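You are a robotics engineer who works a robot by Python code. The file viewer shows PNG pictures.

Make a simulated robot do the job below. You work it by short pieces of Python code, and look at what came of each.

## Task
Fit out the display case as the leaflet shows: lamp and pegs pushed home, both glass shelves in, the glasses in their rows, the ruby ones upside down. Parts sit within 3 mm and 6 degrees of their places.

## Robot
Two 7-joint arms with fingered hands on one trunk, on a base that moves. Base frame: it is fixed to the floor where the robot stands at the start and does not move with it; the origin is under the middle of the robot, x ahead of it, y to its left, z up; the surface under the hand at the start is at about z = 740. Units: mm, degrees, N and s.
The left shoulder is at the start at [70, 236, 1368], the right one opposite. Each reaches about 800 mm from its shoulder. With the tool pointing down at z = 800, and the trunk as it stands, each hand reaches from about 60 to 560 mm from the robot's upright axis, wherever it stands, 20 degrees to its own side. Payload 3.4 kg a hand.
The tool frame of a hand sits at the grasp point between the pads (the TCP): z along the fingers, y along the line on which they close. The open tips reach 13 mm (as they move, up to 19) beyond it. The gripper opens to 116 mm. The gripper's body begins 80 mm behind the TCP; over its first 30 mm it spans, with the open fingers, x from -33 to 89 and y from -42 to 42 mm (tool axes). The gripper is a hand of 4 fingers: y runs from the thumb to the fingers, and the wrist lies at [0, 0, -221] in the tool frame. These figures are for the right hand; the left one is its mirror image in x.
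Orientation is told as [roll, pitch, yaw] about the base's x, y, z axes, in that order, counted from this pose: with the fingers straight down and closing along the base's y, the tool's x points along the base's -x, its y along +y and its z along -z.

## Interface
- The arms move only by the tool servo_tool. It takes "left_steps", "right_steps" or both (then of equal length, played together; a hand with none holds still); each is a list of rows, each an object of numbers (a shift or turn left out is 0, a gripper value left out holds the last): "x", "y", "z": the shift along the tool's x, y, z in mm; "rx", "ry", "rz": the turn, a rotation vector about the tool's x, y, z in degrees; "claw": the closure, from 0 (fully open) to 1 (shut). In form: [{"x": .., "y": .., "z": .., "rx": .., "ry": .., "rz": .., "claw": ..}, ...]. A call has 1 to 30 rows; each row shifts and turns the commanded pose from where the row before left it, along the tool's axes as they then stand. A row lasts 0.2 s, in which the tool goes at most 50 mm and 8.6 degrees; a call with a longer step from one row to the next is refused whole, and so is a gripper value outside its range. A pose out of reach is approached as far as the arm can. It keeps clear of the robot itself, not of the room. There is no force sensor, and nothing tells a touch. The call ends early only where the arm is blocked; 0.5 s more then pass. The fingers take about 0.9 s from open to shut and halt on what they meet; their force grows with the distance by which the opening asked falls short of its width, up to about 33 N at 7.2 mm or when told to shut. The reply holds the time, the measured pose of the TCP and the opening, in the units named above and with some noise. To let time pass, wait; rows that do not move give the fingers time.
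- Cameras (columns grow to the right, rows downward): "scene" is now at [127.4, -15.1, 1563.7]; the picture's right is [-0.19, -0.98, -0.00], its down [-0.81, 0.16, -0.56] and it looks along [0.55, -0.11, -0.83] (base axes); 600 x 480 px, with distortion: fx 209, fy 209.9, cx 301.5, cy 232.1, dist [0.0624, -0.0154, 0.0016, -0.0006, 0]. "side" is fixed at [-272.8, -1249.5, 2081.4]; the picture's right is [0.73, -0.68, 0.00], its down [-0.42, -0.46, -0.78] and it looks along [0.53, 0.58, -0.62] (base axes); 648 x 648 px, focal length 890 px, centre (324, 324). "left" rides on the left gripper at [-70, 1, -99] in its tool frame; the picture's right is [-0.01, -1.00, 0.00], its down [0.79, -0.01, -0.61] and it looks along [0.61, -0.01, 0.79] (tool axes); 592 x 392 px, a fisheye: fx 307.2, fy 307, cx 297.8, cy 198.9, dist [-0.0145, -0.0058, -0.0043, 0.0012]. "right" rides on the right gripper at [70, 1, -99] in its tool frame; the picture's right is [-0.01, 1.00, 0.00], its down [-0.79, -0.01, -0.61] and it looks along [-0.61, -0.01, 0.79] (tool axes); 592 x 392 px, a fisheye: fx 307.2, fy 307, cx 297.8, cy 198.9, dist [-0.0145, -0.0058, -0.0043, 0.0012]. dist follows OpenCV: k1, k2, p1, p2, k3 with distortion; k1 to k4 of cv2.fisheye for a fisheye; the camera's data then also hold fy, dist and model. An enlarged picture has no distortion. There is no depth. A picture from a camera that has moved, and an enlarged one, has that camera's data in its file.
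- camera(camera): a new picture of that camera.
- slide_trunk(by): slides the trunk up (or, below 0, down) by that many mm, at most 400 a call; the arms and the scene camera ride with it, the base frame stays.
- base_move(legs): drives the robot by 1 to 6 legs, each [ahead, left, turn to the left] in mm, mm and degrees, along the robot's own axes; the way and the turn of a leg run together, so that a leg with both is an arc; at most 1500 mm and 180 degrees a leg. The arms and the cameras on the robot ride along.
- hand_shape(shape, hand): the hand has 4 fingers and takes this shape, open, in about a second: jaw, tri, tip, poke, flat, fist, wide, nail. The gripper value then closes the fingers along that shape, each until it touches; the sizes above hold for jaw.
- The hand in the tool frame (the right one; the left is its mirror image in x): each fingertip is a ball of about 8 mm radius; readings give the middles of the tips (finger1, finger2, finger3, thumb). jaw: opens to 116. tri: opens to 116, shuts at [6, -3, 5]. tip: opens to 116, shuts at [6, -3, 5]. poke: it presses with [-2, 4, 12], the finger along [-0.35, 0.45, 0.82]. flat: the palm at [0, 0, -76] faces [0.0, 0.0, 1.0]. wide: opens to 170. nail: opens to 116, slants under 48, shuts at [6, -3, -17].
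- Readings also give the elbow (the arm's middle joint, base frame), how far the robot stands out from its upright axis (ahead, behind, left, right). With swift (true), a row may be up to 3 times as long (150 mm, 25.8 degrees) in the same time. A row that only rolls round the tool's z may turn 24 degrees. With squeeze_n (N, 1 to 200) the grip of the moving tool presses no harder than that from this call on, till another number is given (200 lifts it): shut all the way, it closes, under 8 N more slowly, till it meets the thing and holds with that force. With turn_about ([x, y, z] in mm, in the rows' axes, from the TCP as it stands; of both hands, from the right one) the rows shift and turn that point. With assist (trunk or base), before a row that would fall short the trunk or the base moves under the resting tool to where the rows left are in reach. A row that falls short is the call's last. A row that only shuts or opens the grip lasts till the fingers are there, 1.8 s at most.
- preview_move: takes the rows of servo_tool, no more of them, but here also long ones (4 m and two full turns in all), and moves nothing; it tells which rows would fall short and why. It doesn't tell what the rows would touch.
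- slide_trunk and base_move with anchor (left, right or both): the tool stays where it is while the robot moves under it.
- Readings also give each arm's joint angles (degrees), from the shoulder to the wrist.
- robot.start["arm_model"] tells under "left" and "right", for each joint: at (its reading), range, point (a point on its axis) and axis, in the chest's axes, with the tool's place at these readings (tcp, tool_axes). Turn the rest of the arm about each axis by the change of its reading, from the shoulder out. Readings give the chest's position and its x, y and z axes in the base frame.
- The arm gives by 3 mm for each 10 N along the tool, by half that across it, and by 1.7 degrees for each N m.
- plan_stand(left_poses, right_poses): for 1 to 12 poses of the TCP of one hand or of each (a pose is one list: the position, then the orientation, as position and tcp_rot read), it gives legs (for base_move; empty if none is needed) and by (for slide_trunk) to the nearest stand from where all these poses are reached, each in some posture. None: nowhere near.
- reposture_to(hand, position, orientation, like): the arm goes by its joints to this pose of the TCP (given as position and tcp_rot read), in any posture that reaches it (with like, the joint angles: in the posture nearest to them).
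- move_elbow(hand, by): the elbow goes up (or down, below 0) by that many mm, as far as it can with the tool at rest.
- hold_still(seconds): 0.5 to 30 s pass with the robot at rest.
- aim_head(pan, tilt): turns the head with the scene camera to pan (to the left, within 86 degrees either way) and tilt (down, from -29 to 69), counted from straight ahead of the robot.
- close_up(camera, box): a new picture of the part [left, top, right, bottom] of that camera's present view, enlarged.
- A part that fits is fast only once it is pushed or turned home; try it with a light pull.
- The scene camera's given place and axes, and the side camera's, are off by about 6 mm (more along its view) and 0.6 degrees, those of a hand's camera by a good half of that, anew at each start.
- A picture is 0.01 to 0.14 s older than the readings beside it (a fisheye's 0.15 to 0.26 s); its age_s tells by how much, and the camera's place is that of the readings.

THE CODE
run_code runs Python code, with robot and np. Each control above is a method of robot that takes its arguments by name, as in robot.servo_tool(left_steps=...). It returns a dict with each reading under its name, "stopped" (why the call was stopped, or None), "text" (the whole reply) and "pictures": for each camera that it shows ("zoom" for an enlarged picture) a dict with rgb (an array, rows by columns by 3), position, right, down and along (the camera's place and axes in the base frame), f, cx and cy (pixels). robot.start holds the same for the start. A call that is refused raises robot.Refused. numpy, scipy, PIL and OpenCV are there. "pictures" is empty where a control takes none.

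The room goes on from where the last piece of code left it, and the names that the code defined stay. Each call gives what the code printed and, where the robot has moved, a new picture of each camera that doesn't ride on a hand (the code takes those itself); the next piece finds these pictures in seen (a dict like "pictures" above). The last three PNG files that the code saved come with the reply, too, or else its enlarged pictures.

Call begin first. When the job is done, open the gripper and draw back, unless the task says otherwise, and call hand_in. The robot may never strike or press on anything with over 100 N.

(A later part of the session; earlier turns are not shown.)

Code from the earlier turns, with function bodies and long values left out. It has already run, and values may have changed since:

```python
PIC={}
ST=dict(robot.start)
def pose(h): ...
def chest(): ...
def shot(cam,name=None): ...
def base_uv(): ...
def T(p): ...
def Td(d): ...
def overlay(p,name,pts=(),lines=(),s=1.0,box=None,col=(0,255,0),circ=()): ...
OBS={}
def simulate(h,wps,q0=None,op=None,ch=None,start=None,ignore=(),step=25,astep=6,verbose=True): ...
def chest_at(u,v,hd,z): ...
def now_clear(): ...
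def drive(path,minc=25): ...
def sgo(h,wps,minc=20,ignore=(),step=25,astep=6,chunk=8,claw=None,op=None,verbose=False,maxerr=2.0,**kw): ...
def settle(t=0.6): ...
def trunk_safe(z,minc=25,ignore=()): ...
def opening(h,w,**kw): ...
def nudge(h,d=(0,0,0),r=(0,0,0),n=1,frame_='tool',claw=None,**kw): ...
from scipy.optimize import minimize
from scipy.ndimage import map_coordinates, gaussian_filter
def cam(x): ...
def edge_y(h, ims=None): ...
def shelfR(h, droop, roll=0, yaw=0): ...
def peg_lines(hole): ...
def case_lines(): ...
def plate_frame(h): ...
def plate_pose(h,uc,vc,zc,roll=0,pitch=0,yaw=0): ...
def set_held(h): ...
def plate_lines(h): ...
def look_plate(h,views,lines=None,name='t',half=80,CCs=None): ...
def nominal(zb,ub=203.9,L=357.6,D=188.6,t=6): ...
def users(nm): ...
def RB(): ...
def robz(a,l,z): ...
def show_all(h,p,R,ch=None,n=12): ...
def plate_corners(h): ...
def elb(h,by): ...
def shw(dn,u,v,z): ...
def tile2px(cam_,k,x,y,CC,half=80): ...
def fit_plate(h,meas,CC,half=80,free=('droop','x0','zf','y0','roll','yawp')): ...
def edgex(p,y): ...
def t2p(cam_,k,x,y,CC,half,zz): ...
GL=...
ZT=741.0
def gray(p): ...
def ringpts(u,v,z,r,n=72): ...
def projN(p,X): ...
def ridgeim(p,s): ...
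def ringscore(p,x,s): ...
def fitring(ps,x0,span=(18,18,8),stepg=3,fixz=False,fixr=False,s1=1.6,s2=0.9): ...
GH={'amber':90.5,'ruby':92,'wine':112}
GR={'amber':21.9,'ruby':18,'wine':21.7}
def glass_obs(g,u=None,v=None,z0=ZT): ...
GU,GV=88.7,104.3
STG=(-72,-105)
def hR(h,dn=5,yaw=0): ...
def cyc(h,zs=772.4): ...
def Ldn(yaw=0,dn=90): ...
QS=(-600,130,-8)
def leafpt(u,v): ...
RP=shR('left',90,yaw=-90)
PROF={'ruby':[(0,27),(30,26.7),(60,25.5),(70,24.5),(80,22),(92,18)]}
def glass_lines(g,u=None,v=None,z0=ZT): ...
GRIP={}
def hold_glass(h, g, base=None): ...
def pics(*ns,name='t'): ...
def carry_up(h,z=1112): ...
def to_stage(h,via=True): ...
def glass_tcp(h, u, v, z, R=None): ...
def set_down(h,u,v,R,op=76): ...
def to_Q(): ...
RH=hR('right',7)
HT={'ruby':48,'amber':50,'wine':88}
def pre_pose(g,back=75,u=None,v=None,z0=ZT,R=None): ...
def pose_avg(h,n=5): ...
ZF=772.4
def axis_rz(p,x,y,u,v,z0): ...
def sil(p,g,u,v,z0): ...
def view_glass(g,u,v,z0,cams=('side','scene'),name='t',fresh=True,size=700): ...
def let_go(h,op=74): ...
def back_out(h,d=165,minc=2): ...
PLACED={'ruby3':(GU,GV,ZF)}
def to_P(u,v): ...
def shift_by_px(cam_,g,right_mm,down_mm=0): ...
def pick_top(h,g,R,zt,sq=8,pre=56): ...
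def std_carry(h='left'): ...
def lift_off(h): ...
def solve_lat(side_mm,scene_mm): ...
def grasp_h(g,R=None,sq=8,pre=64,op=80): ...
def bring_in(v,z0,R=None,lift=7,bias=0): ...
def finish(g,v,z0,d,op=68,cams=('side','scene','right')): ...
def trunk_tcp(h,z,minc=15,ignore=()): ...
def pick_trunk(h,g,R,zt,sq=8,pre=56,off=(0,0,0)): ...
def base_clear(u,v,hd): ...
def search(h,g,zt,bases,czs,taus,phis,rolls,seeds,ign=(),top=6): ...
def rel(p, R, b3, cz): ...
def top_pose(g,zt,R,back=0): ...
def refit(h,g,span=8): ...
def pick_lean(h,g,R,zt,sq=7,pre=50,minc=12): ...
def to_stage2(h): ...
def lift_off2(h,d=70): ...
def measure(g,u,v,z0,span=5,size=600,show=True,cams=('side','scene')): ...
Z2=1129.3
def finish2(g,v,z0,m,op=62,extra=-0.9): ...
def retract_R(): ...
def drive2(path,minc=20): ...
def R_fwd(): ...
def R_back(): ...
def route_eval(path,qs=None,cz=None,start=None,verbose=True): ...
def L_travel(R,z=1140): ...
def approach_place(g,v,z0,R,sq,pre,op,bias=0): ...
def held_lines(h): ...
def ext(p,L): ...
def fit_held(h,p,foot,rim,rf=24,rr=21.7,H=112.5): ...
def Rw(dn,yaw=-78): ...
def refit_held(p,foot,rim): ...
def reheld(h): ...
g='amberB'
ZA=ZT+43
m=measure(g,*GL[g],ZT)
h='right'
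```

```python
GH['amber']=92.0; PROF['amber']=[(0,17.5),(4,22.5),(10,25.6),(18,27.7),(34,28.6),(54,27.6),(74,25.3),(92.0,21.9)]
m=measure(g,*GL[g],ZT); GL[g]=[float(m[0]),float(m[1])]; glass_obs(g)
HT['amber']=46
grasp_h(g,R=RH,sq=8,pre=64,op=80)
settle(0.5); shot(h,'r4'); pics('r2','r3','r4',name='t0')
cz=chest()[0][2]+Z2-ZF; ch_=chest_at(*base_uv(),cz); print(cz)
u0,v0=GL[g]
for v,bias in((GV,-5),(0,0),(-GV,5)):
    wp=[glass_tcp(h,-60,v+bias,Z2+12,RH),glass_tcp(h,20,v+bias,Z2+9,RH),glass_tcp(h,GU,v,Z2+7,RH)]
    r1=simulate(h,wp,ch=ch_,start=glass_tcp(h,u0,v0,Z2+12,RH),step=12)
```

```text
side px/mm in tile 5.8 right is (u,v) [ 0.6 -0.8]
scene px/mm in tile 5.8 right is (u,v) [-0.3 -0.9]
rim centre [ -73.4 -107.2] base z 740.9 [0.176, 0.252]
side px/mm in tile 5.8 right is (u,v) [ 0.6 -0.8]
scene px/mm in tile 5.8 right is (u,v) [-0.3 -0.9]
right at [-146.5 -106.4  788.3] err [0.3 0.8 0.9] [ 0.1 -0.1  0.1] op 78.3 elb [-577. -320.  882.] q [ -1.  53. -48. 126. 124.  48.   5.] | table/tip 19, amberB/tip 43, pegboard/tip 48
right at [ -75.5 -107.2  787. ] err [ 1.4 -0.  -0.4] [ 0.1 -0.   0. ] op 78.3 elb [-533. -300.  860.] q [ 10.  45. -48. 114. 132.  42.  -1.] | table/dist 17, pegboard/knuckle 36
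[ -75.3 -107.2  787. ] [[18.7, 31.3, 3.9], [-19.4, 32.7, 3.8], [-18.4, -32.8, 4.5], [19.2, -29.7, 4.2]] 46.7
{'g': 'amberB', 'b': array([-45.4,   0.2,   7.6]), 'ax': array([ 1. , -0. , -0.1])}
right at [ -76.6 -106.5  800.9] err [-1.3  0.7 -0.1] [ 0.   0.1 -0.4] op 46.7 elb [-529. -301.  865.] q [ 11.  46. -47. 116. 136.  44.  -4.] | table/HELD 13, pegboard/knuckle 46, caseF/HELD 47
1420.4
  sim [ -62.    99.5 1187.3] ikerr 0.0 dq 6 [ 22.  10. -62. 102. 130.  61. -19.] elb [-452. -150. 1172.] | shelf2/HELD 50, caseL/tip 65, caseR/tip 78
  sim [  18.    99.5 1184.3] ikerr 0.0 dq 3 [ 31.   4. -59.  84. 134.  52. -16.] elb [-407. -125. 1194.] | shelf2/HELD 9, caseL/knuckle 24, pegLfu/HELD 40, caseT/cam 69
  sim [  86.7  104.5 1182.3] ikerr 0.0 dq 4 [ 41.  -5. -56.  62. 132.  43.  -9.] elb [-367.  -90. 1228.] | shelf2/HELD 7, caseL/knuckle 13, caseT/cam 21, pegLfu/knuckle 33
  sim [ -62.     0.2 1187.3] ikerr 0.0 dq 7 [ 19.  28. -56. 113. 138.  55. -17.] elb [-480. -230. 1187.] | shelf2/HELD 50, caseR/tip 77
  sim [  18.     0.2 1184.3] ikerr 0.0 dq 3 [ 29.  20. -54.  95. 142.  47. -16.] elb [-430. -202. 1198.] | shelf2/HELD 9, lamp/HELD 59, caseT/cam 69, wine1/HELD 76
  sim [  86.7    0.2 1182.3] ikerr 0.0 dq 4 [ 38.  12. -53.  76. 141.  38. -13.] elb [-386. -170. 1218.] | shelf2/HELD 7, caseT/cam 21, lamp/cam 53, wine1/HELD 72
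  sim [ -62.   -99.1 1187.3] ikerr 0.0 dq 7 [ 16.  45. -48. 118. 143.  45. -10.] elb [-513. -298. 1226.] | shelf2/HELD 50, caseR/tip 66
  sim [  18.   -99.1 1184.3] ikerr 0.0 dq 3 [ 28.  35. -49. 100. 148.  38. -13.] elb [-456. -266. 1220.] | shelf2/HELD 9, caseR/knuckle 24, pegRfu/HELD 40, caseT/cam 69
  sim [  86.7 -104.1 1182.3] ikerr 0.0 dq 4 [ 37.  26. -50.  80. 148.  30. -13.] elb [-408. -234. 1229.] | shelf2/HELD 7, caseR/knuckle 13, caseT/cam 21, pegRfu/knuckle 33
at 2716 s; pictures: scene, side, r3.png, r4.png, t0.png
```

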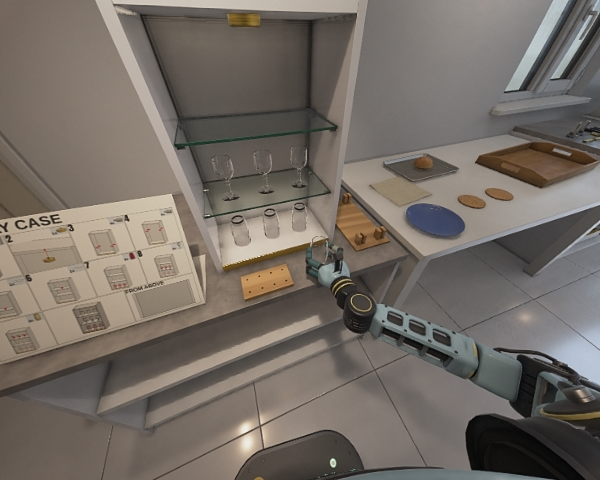

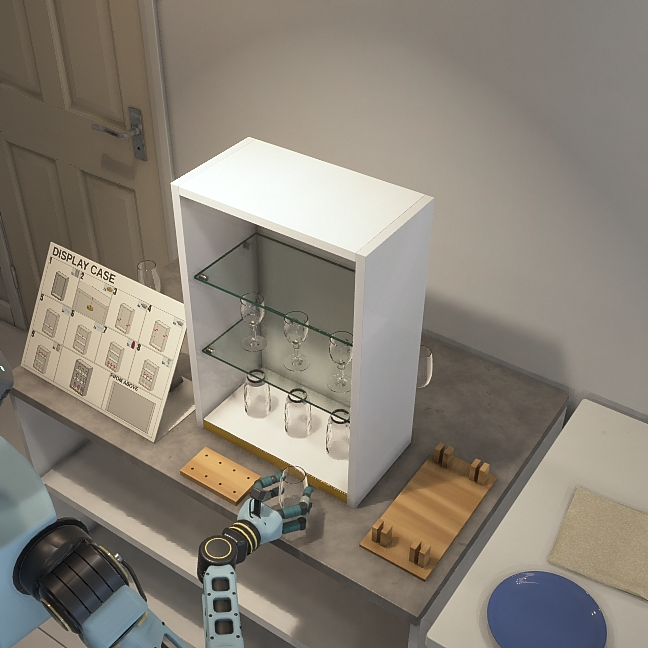

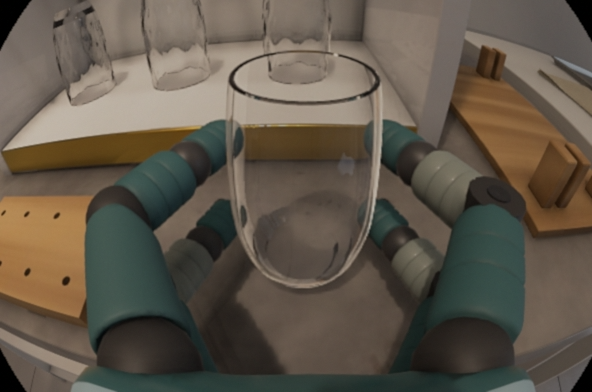

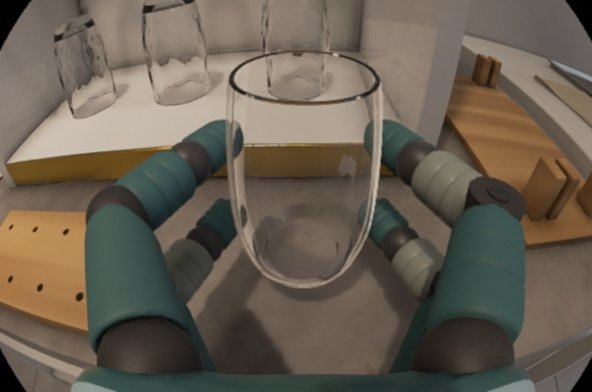

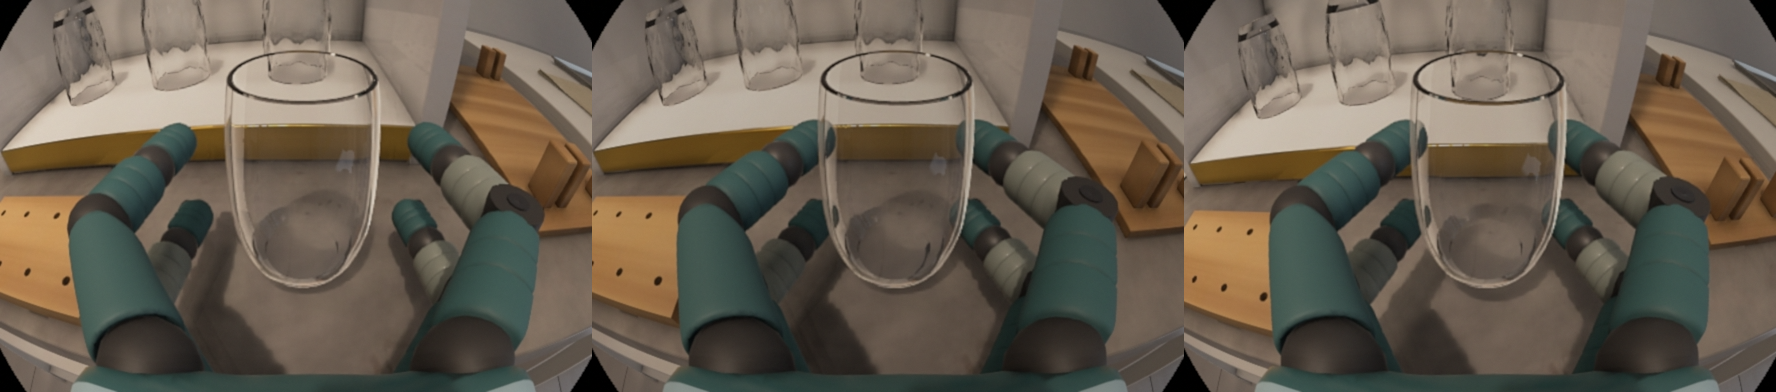

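```python
a=robot.close_up(camera='side',box=[20,320,170,420])['pictures']['zoom']
b_=robot.close_up(camera='scene',box=[0,235,200,355])['pictures']['zoom']
from PIL import Image
Image.fromarray(a['rgb']).resize((1200,800),Image.LANCZOS).save('lf1.png'); Image.fromarray(b_['rgb']).resize((1300,780),Image.LANCZOS).save('lf2.png')
```

```text
at 2716 s; pictures: lf1.png, lf2.png
```

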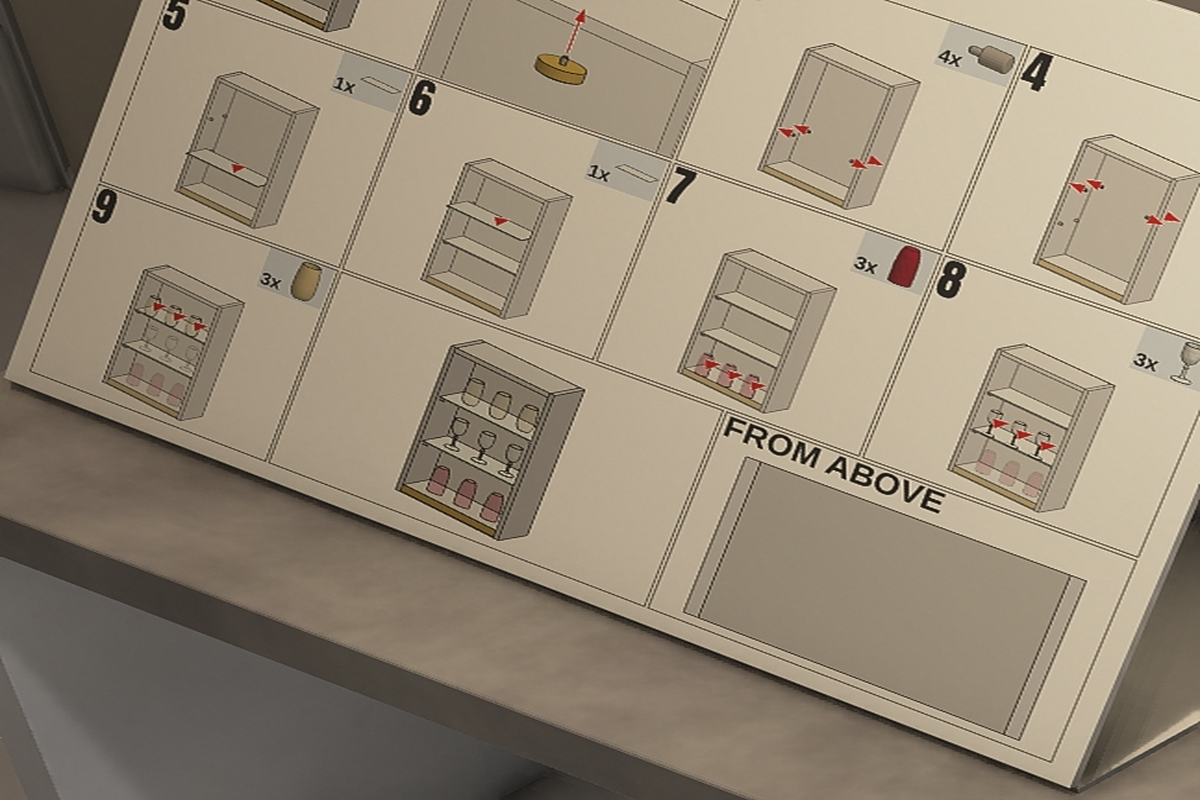

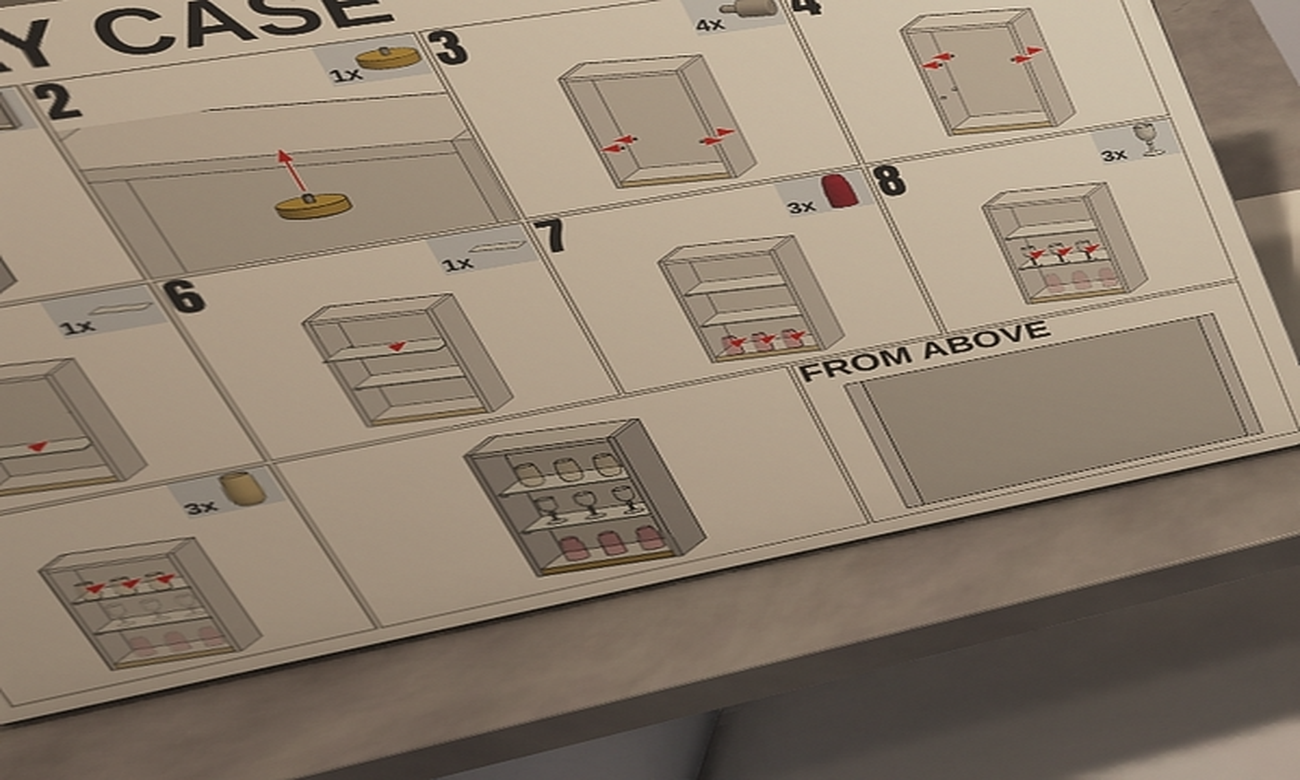

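```python
b=bring_in(GV,Z2,R=RH,lift=8,bias=-5)
pics('r3','r4',name='t0'); m=measure(g,*b,size=600)
```

```text
right at [ -75.4 -107.9  829.2] err [-0.1 -0.8 -1.2] [-0.1  0.4 -0. ] op 46.7 elb [-522. -312.  873.] q [ 13.  48. -47. 121. 142.  46.  -8.] | table/HELD 41, caseF/HELD 48
trunk: table/rHELD 41, caseF/rHELD 48, shelf2/rHELD 61, shelf1/rHELD 61
chest z 1420.4
right at [  86.9  105.  1183.7] err [0.2 0.5 0.4] [-0.  -0.2  0. ] op 46.6 elb [-371.  -95. 1224.] q [ 40.  -5. -56.  64. 132.  44. -10.] | shelf2/HELD 8, caseL/knuckle 13, caseT/cam 20
model base [  89.2  104.9 1137.7]
side px/mm in tile 5.4 right is (u,v) [ 0.6 -0.8]
scene px/mm in tile 5.6 right is (u,v) [-0.3 -0.9]
rim centre [ 90.2 102.1] base z 1136.0 [0.033, 0.25]
side px/mm in tile 5.4 right is (u,v) [ 0.6 -0.8]
scene px/mm in tile 5.6 right is (u,v) [-0.3 -0.9]
at 2732 s; pictures: scene, side, r4.png, t0.png, t.png
```

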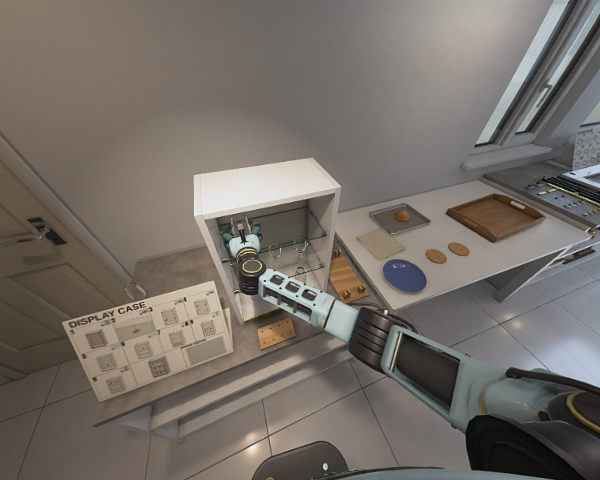

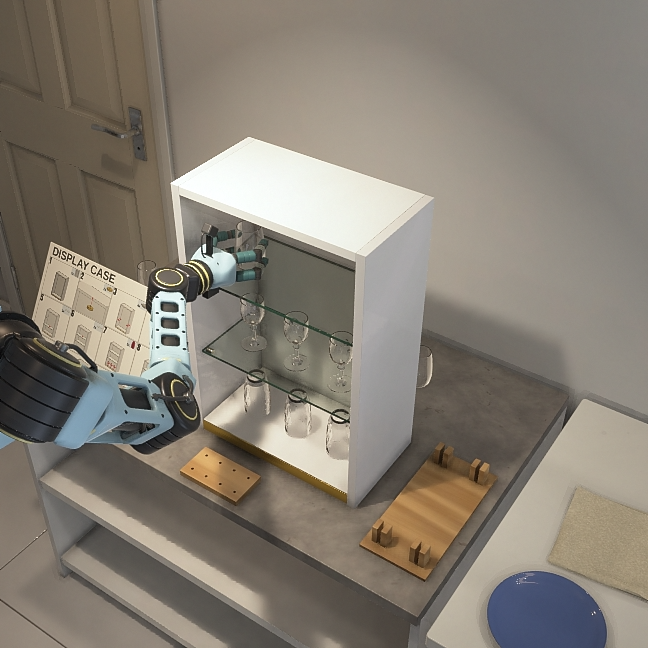

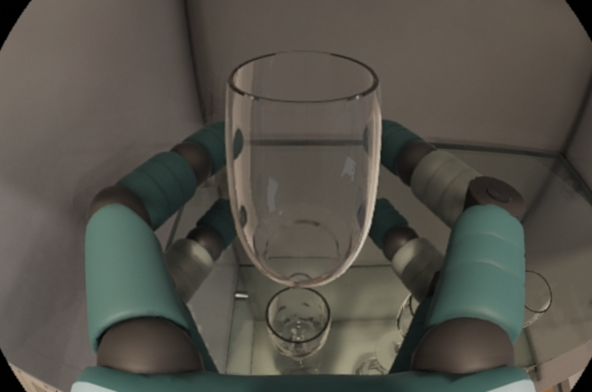

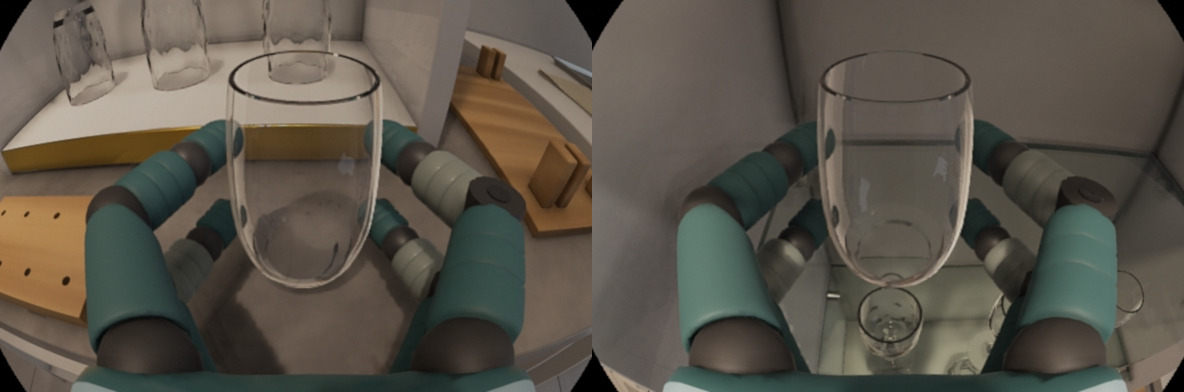

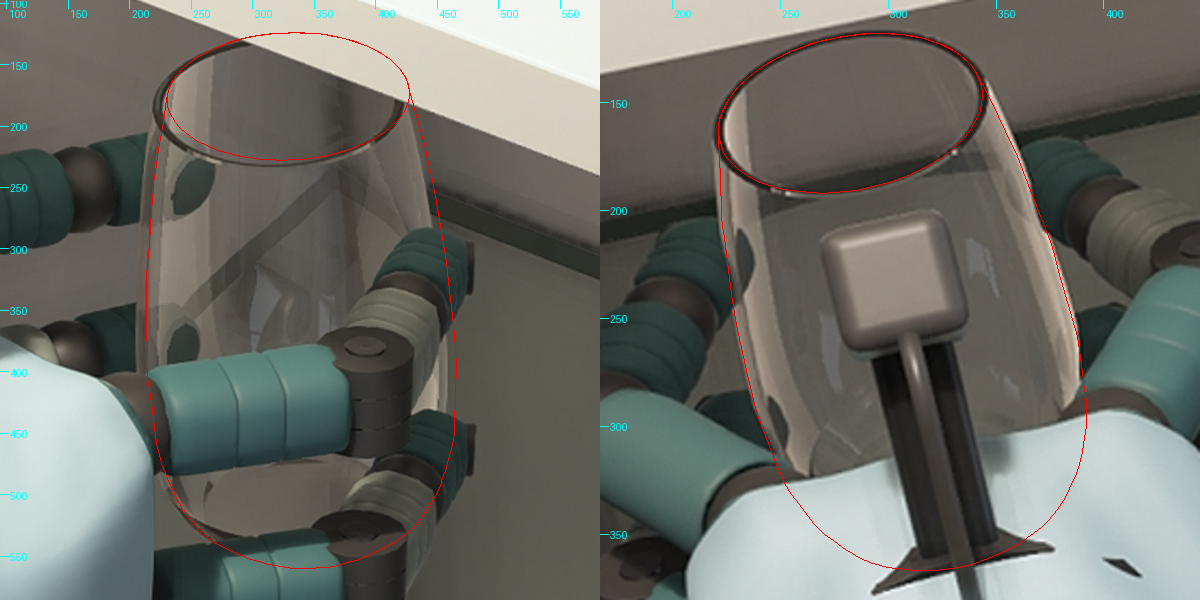

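```python
def vis_mask(p,X,mg=2.5):
    c=T(np.array(p['position'],float)); Xc=np.array([T(x) for x in X]); s=(0-c[0])/(Xc[:,0]-c[0]); Y=c+(Xc-c)*s[:,None]
    return (Xc[:,0]<0)|((np.abs(Y[:,1])<180.6-mg)&(Y[:,2]<1307-mg))
def fit_rim(ps,x0,r,span=4,fixz=False):
    x0=np.array(x0,float); masks=[vis_mask(p,ringpts(*x0,r,90)) for p in ps]
    def sc(x,s):
        X=ringpts(*x,r,90); out=[]
        for p,mk in zip(ps,masks):
            uv=projN(p,X[mk]); out.append(map_coordinates(RI[(id(p),s)],[uv[:,1],uv[:,0]],order=1,mode='constant',cval=0).mean())
        return np.array(out)
    RI={(id(p),s):ridgeim(p,s) for p in ps for s in(2.5,1.5)}
    best=max(((np.sqrt(np.maximum(sc(x0+[a,b,c],2.5),0)).sum(),tuple(x0+[a,b,c])) for a in np.arange(-span,span+.1,1) for b in np.arange(-span,span+.1,1) for c in ([0] if fixz else np.arange(-3,3.1,1))))
    x=np.array(best[1]); n=2 if fixz else 3
    for s in(2.5,1.5):
        f=lambda y:-np.sqrt(np.maximum(sc(np.r_[y,x[n:]],s),0)).sum()
        x[:n]=minimize(f,x[:n],method='Nelder-Mead',options=dict(xatol=0.03,fatol=1e-5,initial_simplex=np.vstack([x[:n],x[:n]+np.eye(n)*0.8]))).x
    return x,sc(x,1.5).round(3),[round(mk.mean(),2) for mk in masks]
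def measure2(g,u,v,z0,size=600,fresh=True,cams=('side','scene'),name='t'):
    if fresh: view_glass(g,u,v,z0,cams=cams,size=200)
    ps=[PIC['z'+c_] for c_ in cams]; H=GH[g[:-1]]; r=GR[g[:-1]]
    x,sc,vis=fit_rim(ps,[u,v,z0+H],r); print('joint',(x-[0,0,H]).round(1),sc,vis)
    for c_,p in zip(cams,ps):
        y,s_,_=fit_rim([p],[x[0],x[1],z0+H],r,span=3,fixz=True); print('  ',c_,'at z',round(z0,1),y[:2].round(1),s_)
    view_glass(g,x[0],x[1],x[2]-H,cams=cams,fresh=False,size=size,name=name)
    return x-[0,0,H]
m=measure2(g,*b,fresh=False)
```

```text
joint [  88.8  102.1 1136. ] [0.1 0.2] [np.float64(0.59), np.float64(0.77)]
   side at z 1137.7 [ 85.5 100.1] [0.2]
   scene at z 1137.7 [ 88.1 102.1] [0.2]
side px/mm in tile 5.4 right is (u,v) [ 0.6 -0.8]
scene px/mm in tile 5.6 right is (u,v) [-0.3 -0.9]
at 2732 s; pictures: t.png
```

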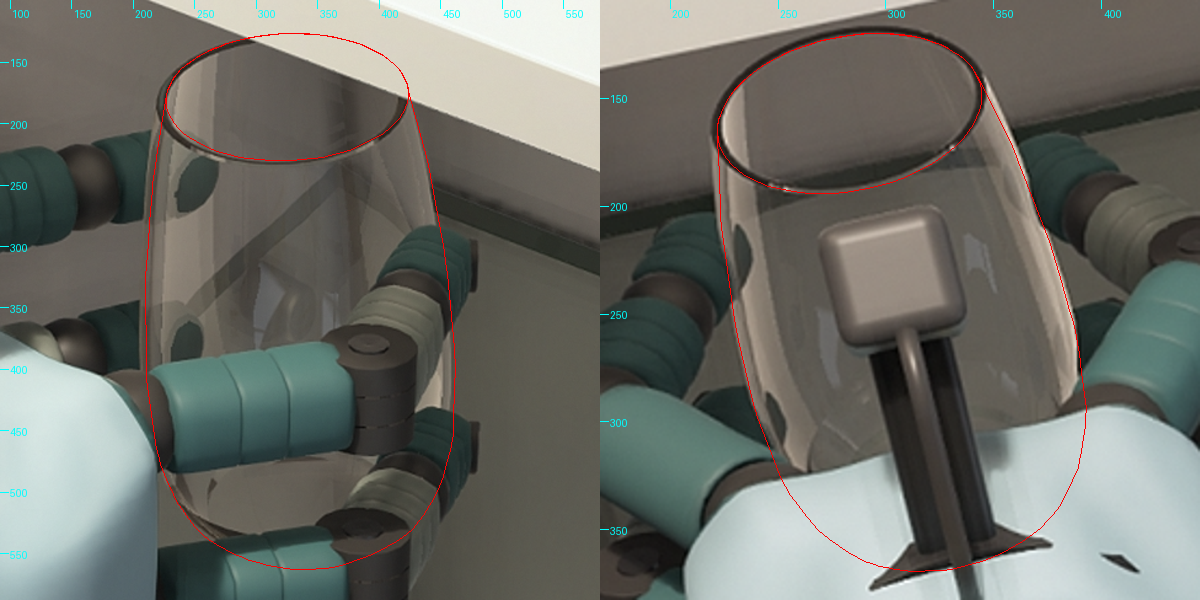

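```python
print(nudge(h,(GU-88.1,GV-102.1,Z2+2-1136.6),frame_='case',n=3)); settle(0.5)
P_,R_=pose(h); print('model',T(P_+R_@GRIP[h]['b']))
m=measure2(g,GU,GV,Z2+2)
```

```text
[ 1.1  1.5 -4.4]
model [  90.2  106.2 1133.2]
side px/mm in tile 1.8 right is (u,v) [ 0.6 -0.8]
scene px/mm in tile 1.9 right is (u,v) [-0.3 -0.9]
joint [  90.9  103.3 1131.8] [0.1 0.2] [np.float64(0.72), np.float64(1.0)]
   side at z 1131.3 [ 89.3 103.4] [0.2]
   scene at z 1131.3 [ 91.8 103.3] [0.2]
side px/mm in tile 5.4 right is (u,v) [ 0.6 -0.8]
scene px/mm in tile 5.6 right is (u,v) [-0.3 -0.9]
at 2734 s; pictures: scene, side, t.png
```

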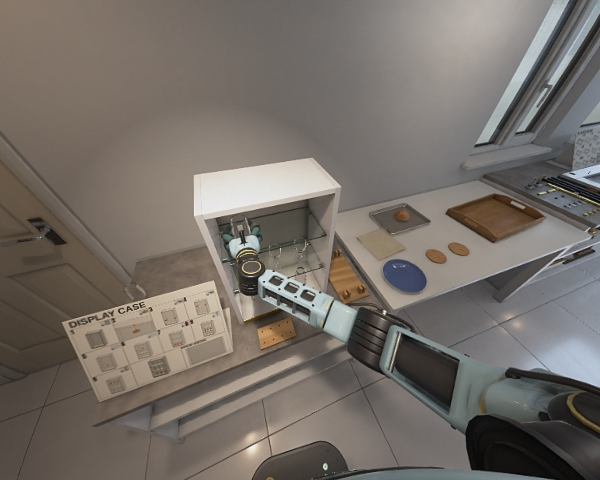

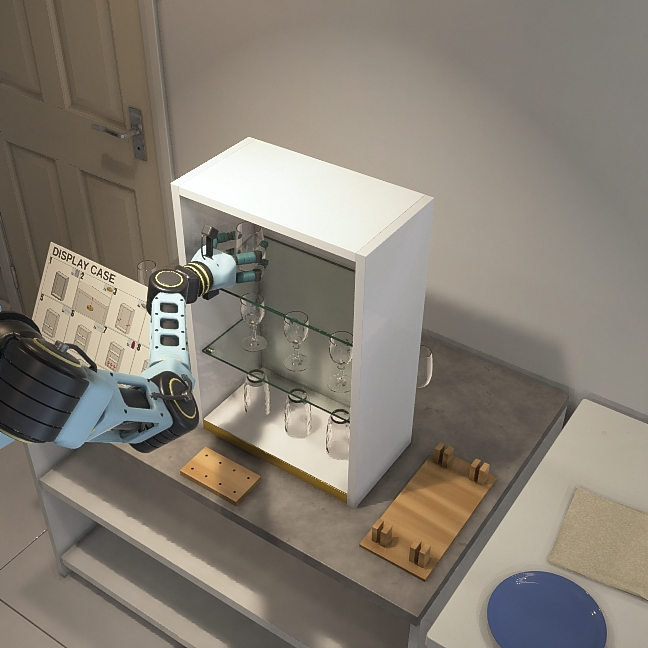

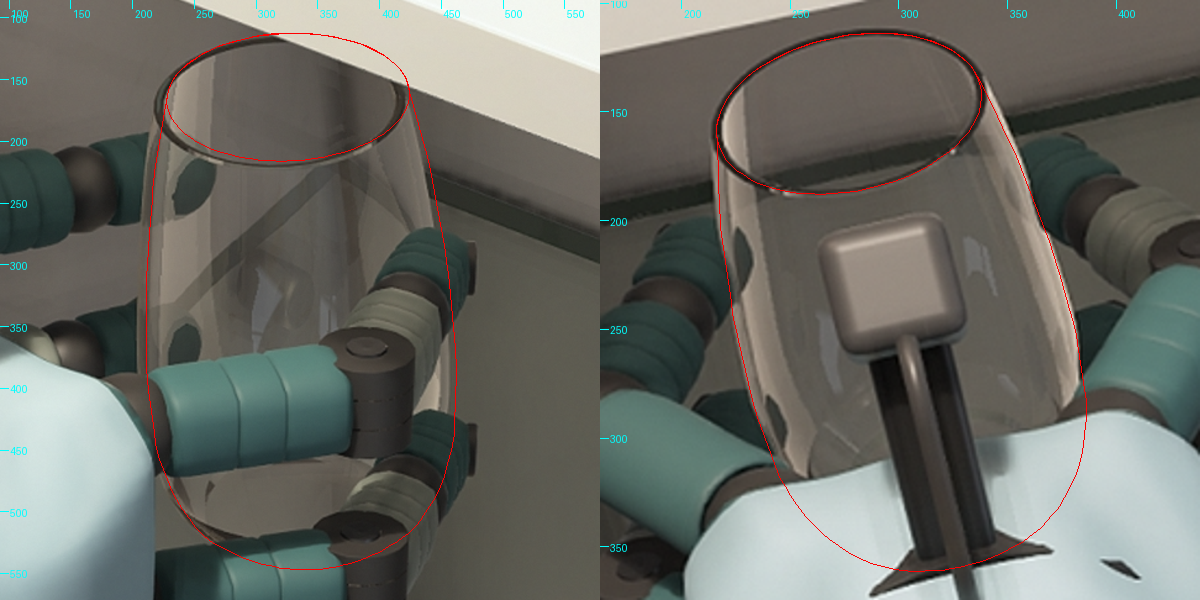

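```python
def finish3(g,v,z0,d,op=68):
    h='right'
    print(nudge(h,d,frame_='case',n=2)); settle(0.5); shot(h,'r5')
    let_go(h,op); settle(0.5); shot(h,'r6'); now_clear()
    back_out(h); glass_obs(g,GU,v,z0); settle(0.5); shot(h,'r7')
    pics('r5','r6','r7',name='t0')
    retract_R(); settle(0.5)
    m=measure2(g,GU,v,z0); PLACED[g]=tuple(m); print('off',(m-[GU,v,z0]).round(1)); return m
m=finish3(g,GV,Z2,(-0.4,0.9,-3.8))
```

```text
[-0.8 -0.7 -3.2]
left 
right caseL/knuckle 8, shelf2/dist 18, pegLfu/knuckle 26, caseT/cam 27
right at [ -79.6  107.1 1181.7] err [-1.8  1.7 -0.2] [ 0.  -0.1  0.2] op 67.7 elb [-460. -151. 1164.] q [ 20.  10. -64. 104. 128.  63. -18.] | 
right at [-170.1 -104.3 1156.6] err [-0.1  0.7 -0.1] [ 0.1 -0.1 -0.4] op 67.7 elb [-575. -336. 1258.] q [  0.  59. -53. 131. 123.  54.   7.] | 
side px/mm in tile 1.8 right is (u,v) [ 0.6 -0.8]
scene px/mm in tile 1.9 right is (u,v) [-0.3 -0.9]
joint [  90.2  104.  1128.6] [0.  0.2] [np.float64(0.77), np.float64(1.0)]
   side at z 1129.3 [ 87.1 102.9] [0.2]
   scene at z 1129.3 [ 89.5 104. ] [0.2]
side px/mm in tile 5.4 right is (u,v) [ 0.6 -0.8]
scene px/mm in tile 5.6 right is (u,v) [-0.3 -0.9]
off [ 1.5 -0.3 -0.7]
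at 2747 s; pictures: scene, side, r7.png, t0.png, t.png
```

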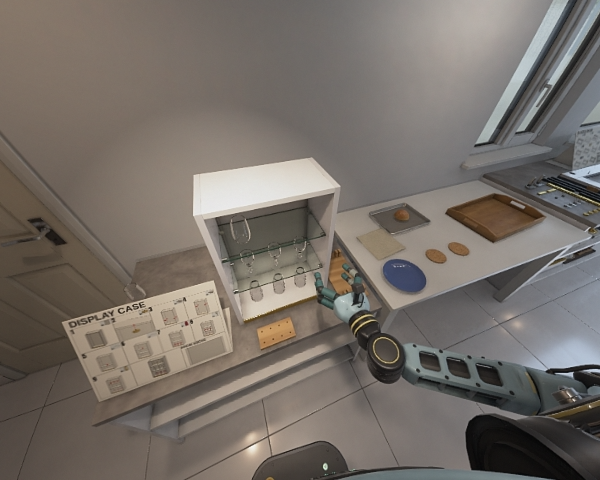

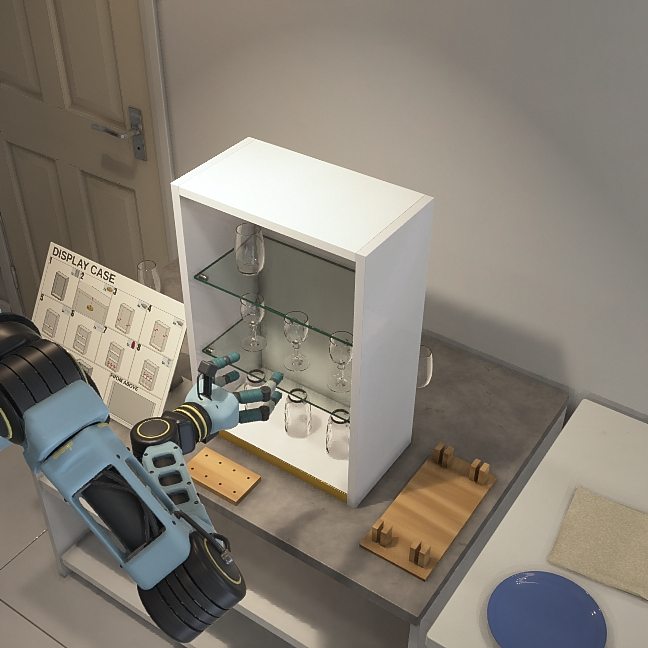

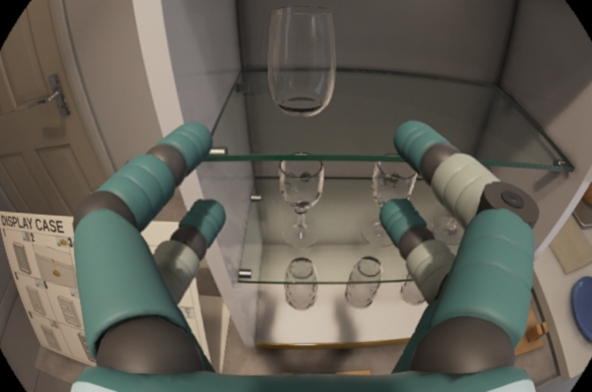

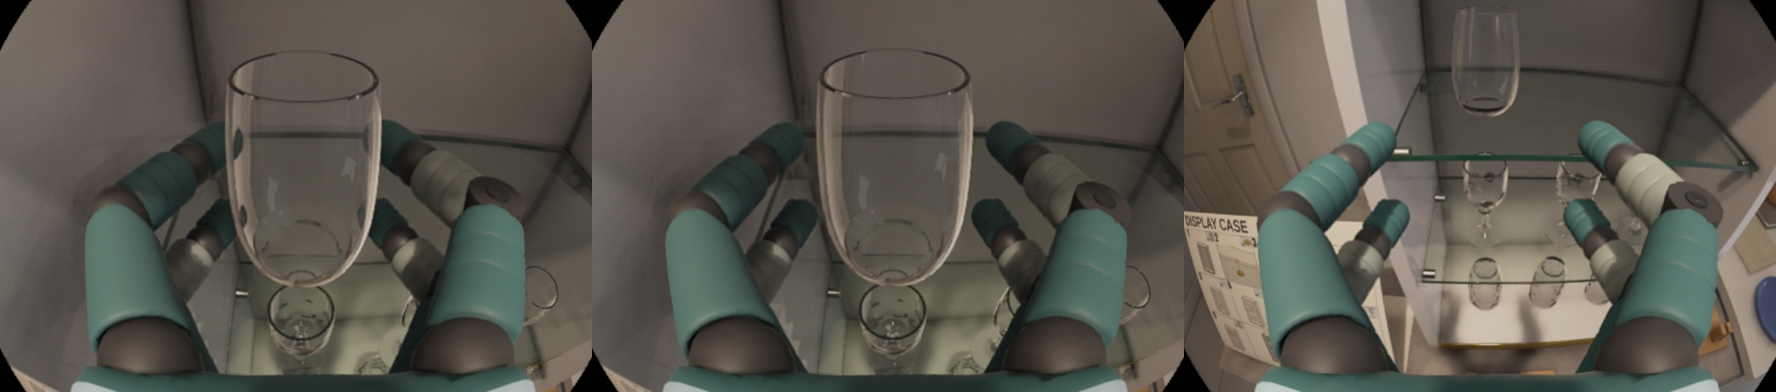

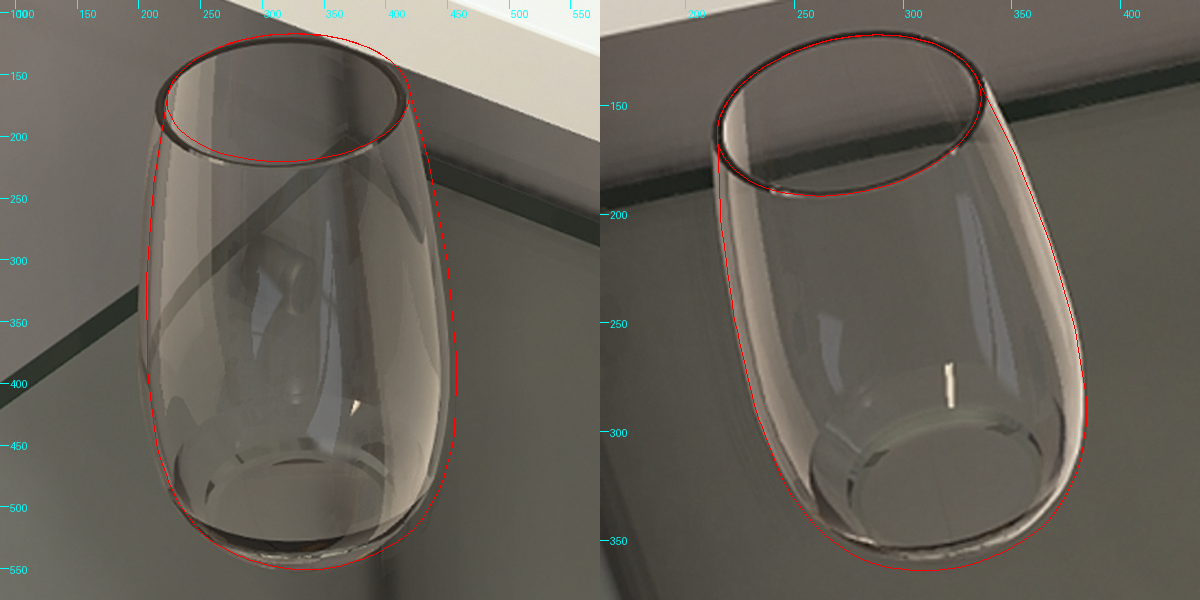

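```python
h='left'; g='amberA'; glass_obs(g)
to_P(-414,775)
opening(h,78)
cz0=chest()[0][2]; CZ=1230
pp,_R=top_pose(g,ZA,RP,85); 
sgo(h,[(pp+[0,0,cz0-CZ],RP)],minc=25,step=12,astep=3)
trunk_safe(CZ,minc=15)
sgo(h,[top_pose(g,ZA,RP,85)],minc=12,step=8)
refit(h,g,8)
p=PIC['l3']; overlay(p,'t',lines=glass_lines(g,*GL[g],ZT),s=1.5)
r1=simulate(h,[top_pose(g,ZA,RP,0)],step=8,ignore=(g,))
```

```text
base path: 
base None [-757.9  158.9   -7.9]
trunk: 
chest z 1423.8
base path: table/BASE 64, cabinet/lelbow 86, leaf/ltip 129
base None [-902.1  348.6  -44.9]
base None [-851.5  774.7  -89.9]
base None [-436.7  774.3  -90.1]
base path: table/BASE 39
base None [-410.7  773.3  -90.3]
left at [ 296.8  607.5 1068. ] err [-0.1 -1.4  0.6] [0.1 0.3 0.1] op 77.6 elb [  91.  748. 1467.] q [ 44. 109. -95.  72. 125. -52. -50.] | 
trunk: amberA/ltip 32
chest z 1228.7
left at [296.5 606.9 874.1] err [-0.4 -2.   1.1] [ 0.  -0.3  0.1] op 77.6 elb [  91.  751. 1272.] q [ 44. 109. -94.  73. 125. -51. -50.] | amberA/tip 32
fit [295.9 609.2 833.   21.9] [0.251]
  sim [295.9 609.2 788. ] ikerr 0.0 dq 2 [  44.   95. -107.   61.  137.  -42.  -57.] elb [ 101.  711. 1221.] | table/tip 32, tsideL/tip 32
at 2772 s; pictures: scene, side, l3.png, t.png
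```

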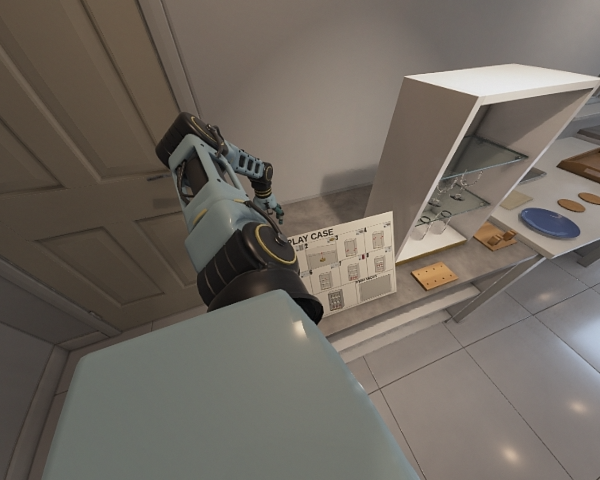

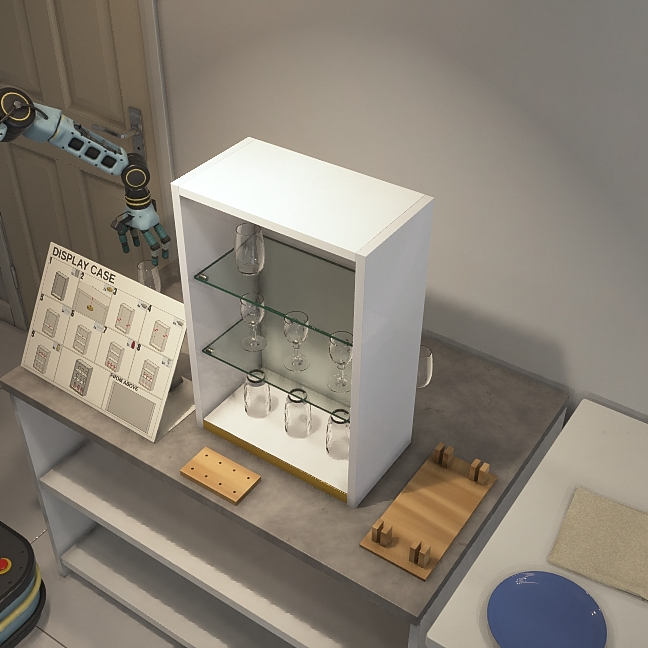

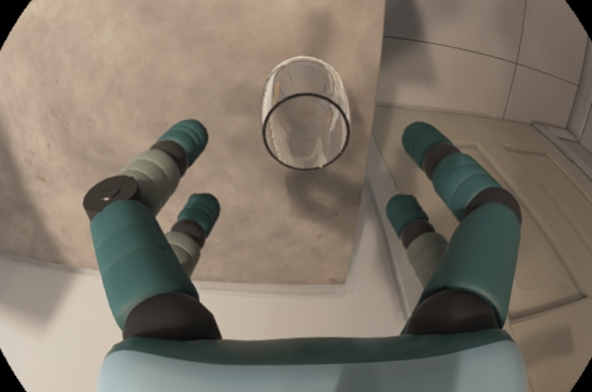

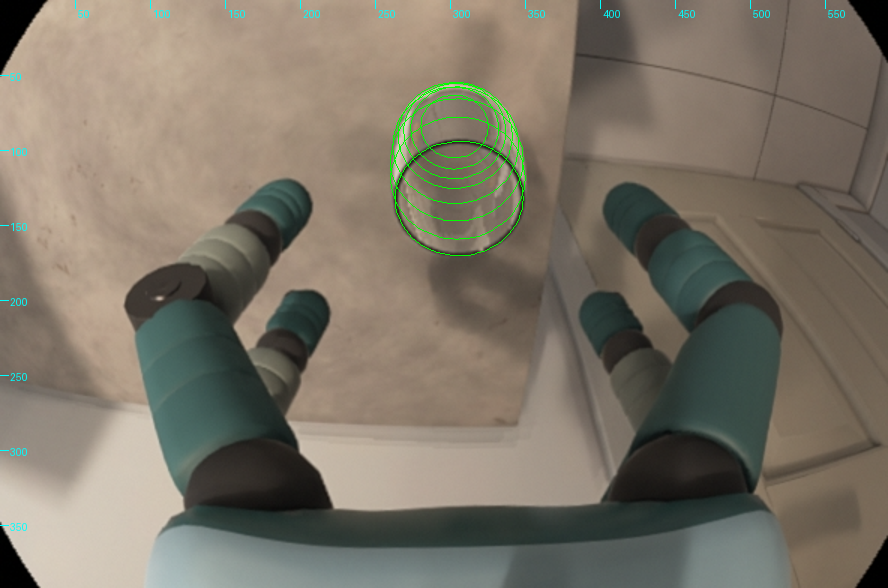

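```python
pick_lean(h,g,RP,ZA,sq=8,pre=58)
print(GRIP[h])
```

```text
left at [295.9 610.5 833.7] err [-0.   1.3  0.7] [ 0.1 -0.  -0.3] op 77.6 elb [  94.  734. 1251.] q [  45.  103. -101.   68.  130.  -46.  -54.] | amberA/tip 12
fit [295.9 609.2 833.   21.9] [0.211]
left at [295.9 609.  787.7] err [-0.1 -0.1 -0.3] [ 0.  -0.2  0.1] op 77.6 elb [  96.  709. 1222.] q [  44.   95. -108.   60.  139.  -42.  -58.] | table/tip 32, tsideL/tip 32
[295.8 608.9 787.5] [[-18.9, 27.6, 4.1], [18.3, 26.6, 3.7], [19.3, -25.4, 3.9], [-19.3, -26.6, 4.2]] 39.2
left at [296.7 609.2 800.1] err [ 0.9  0.2 -1.4] [ 0.  -0.2  0.1] op 38.2 elb [ 101.  717. 1231.] q [  44.   98. -105.   63.  135.  -43.  -56.] | table/HELD 12, tsideL/HELD 12
trunk: table/lHELD 12, tsideL/lHELD 12
chest z 1274.9
38.2
{'g': 'amberA', 'b': array([-0.1, -0.2, 46.5]), 'ax': array([ 0.,  0., -1.])}
at 2783 s; pictures: scene, side, l5.png, l6.png, t.png
```

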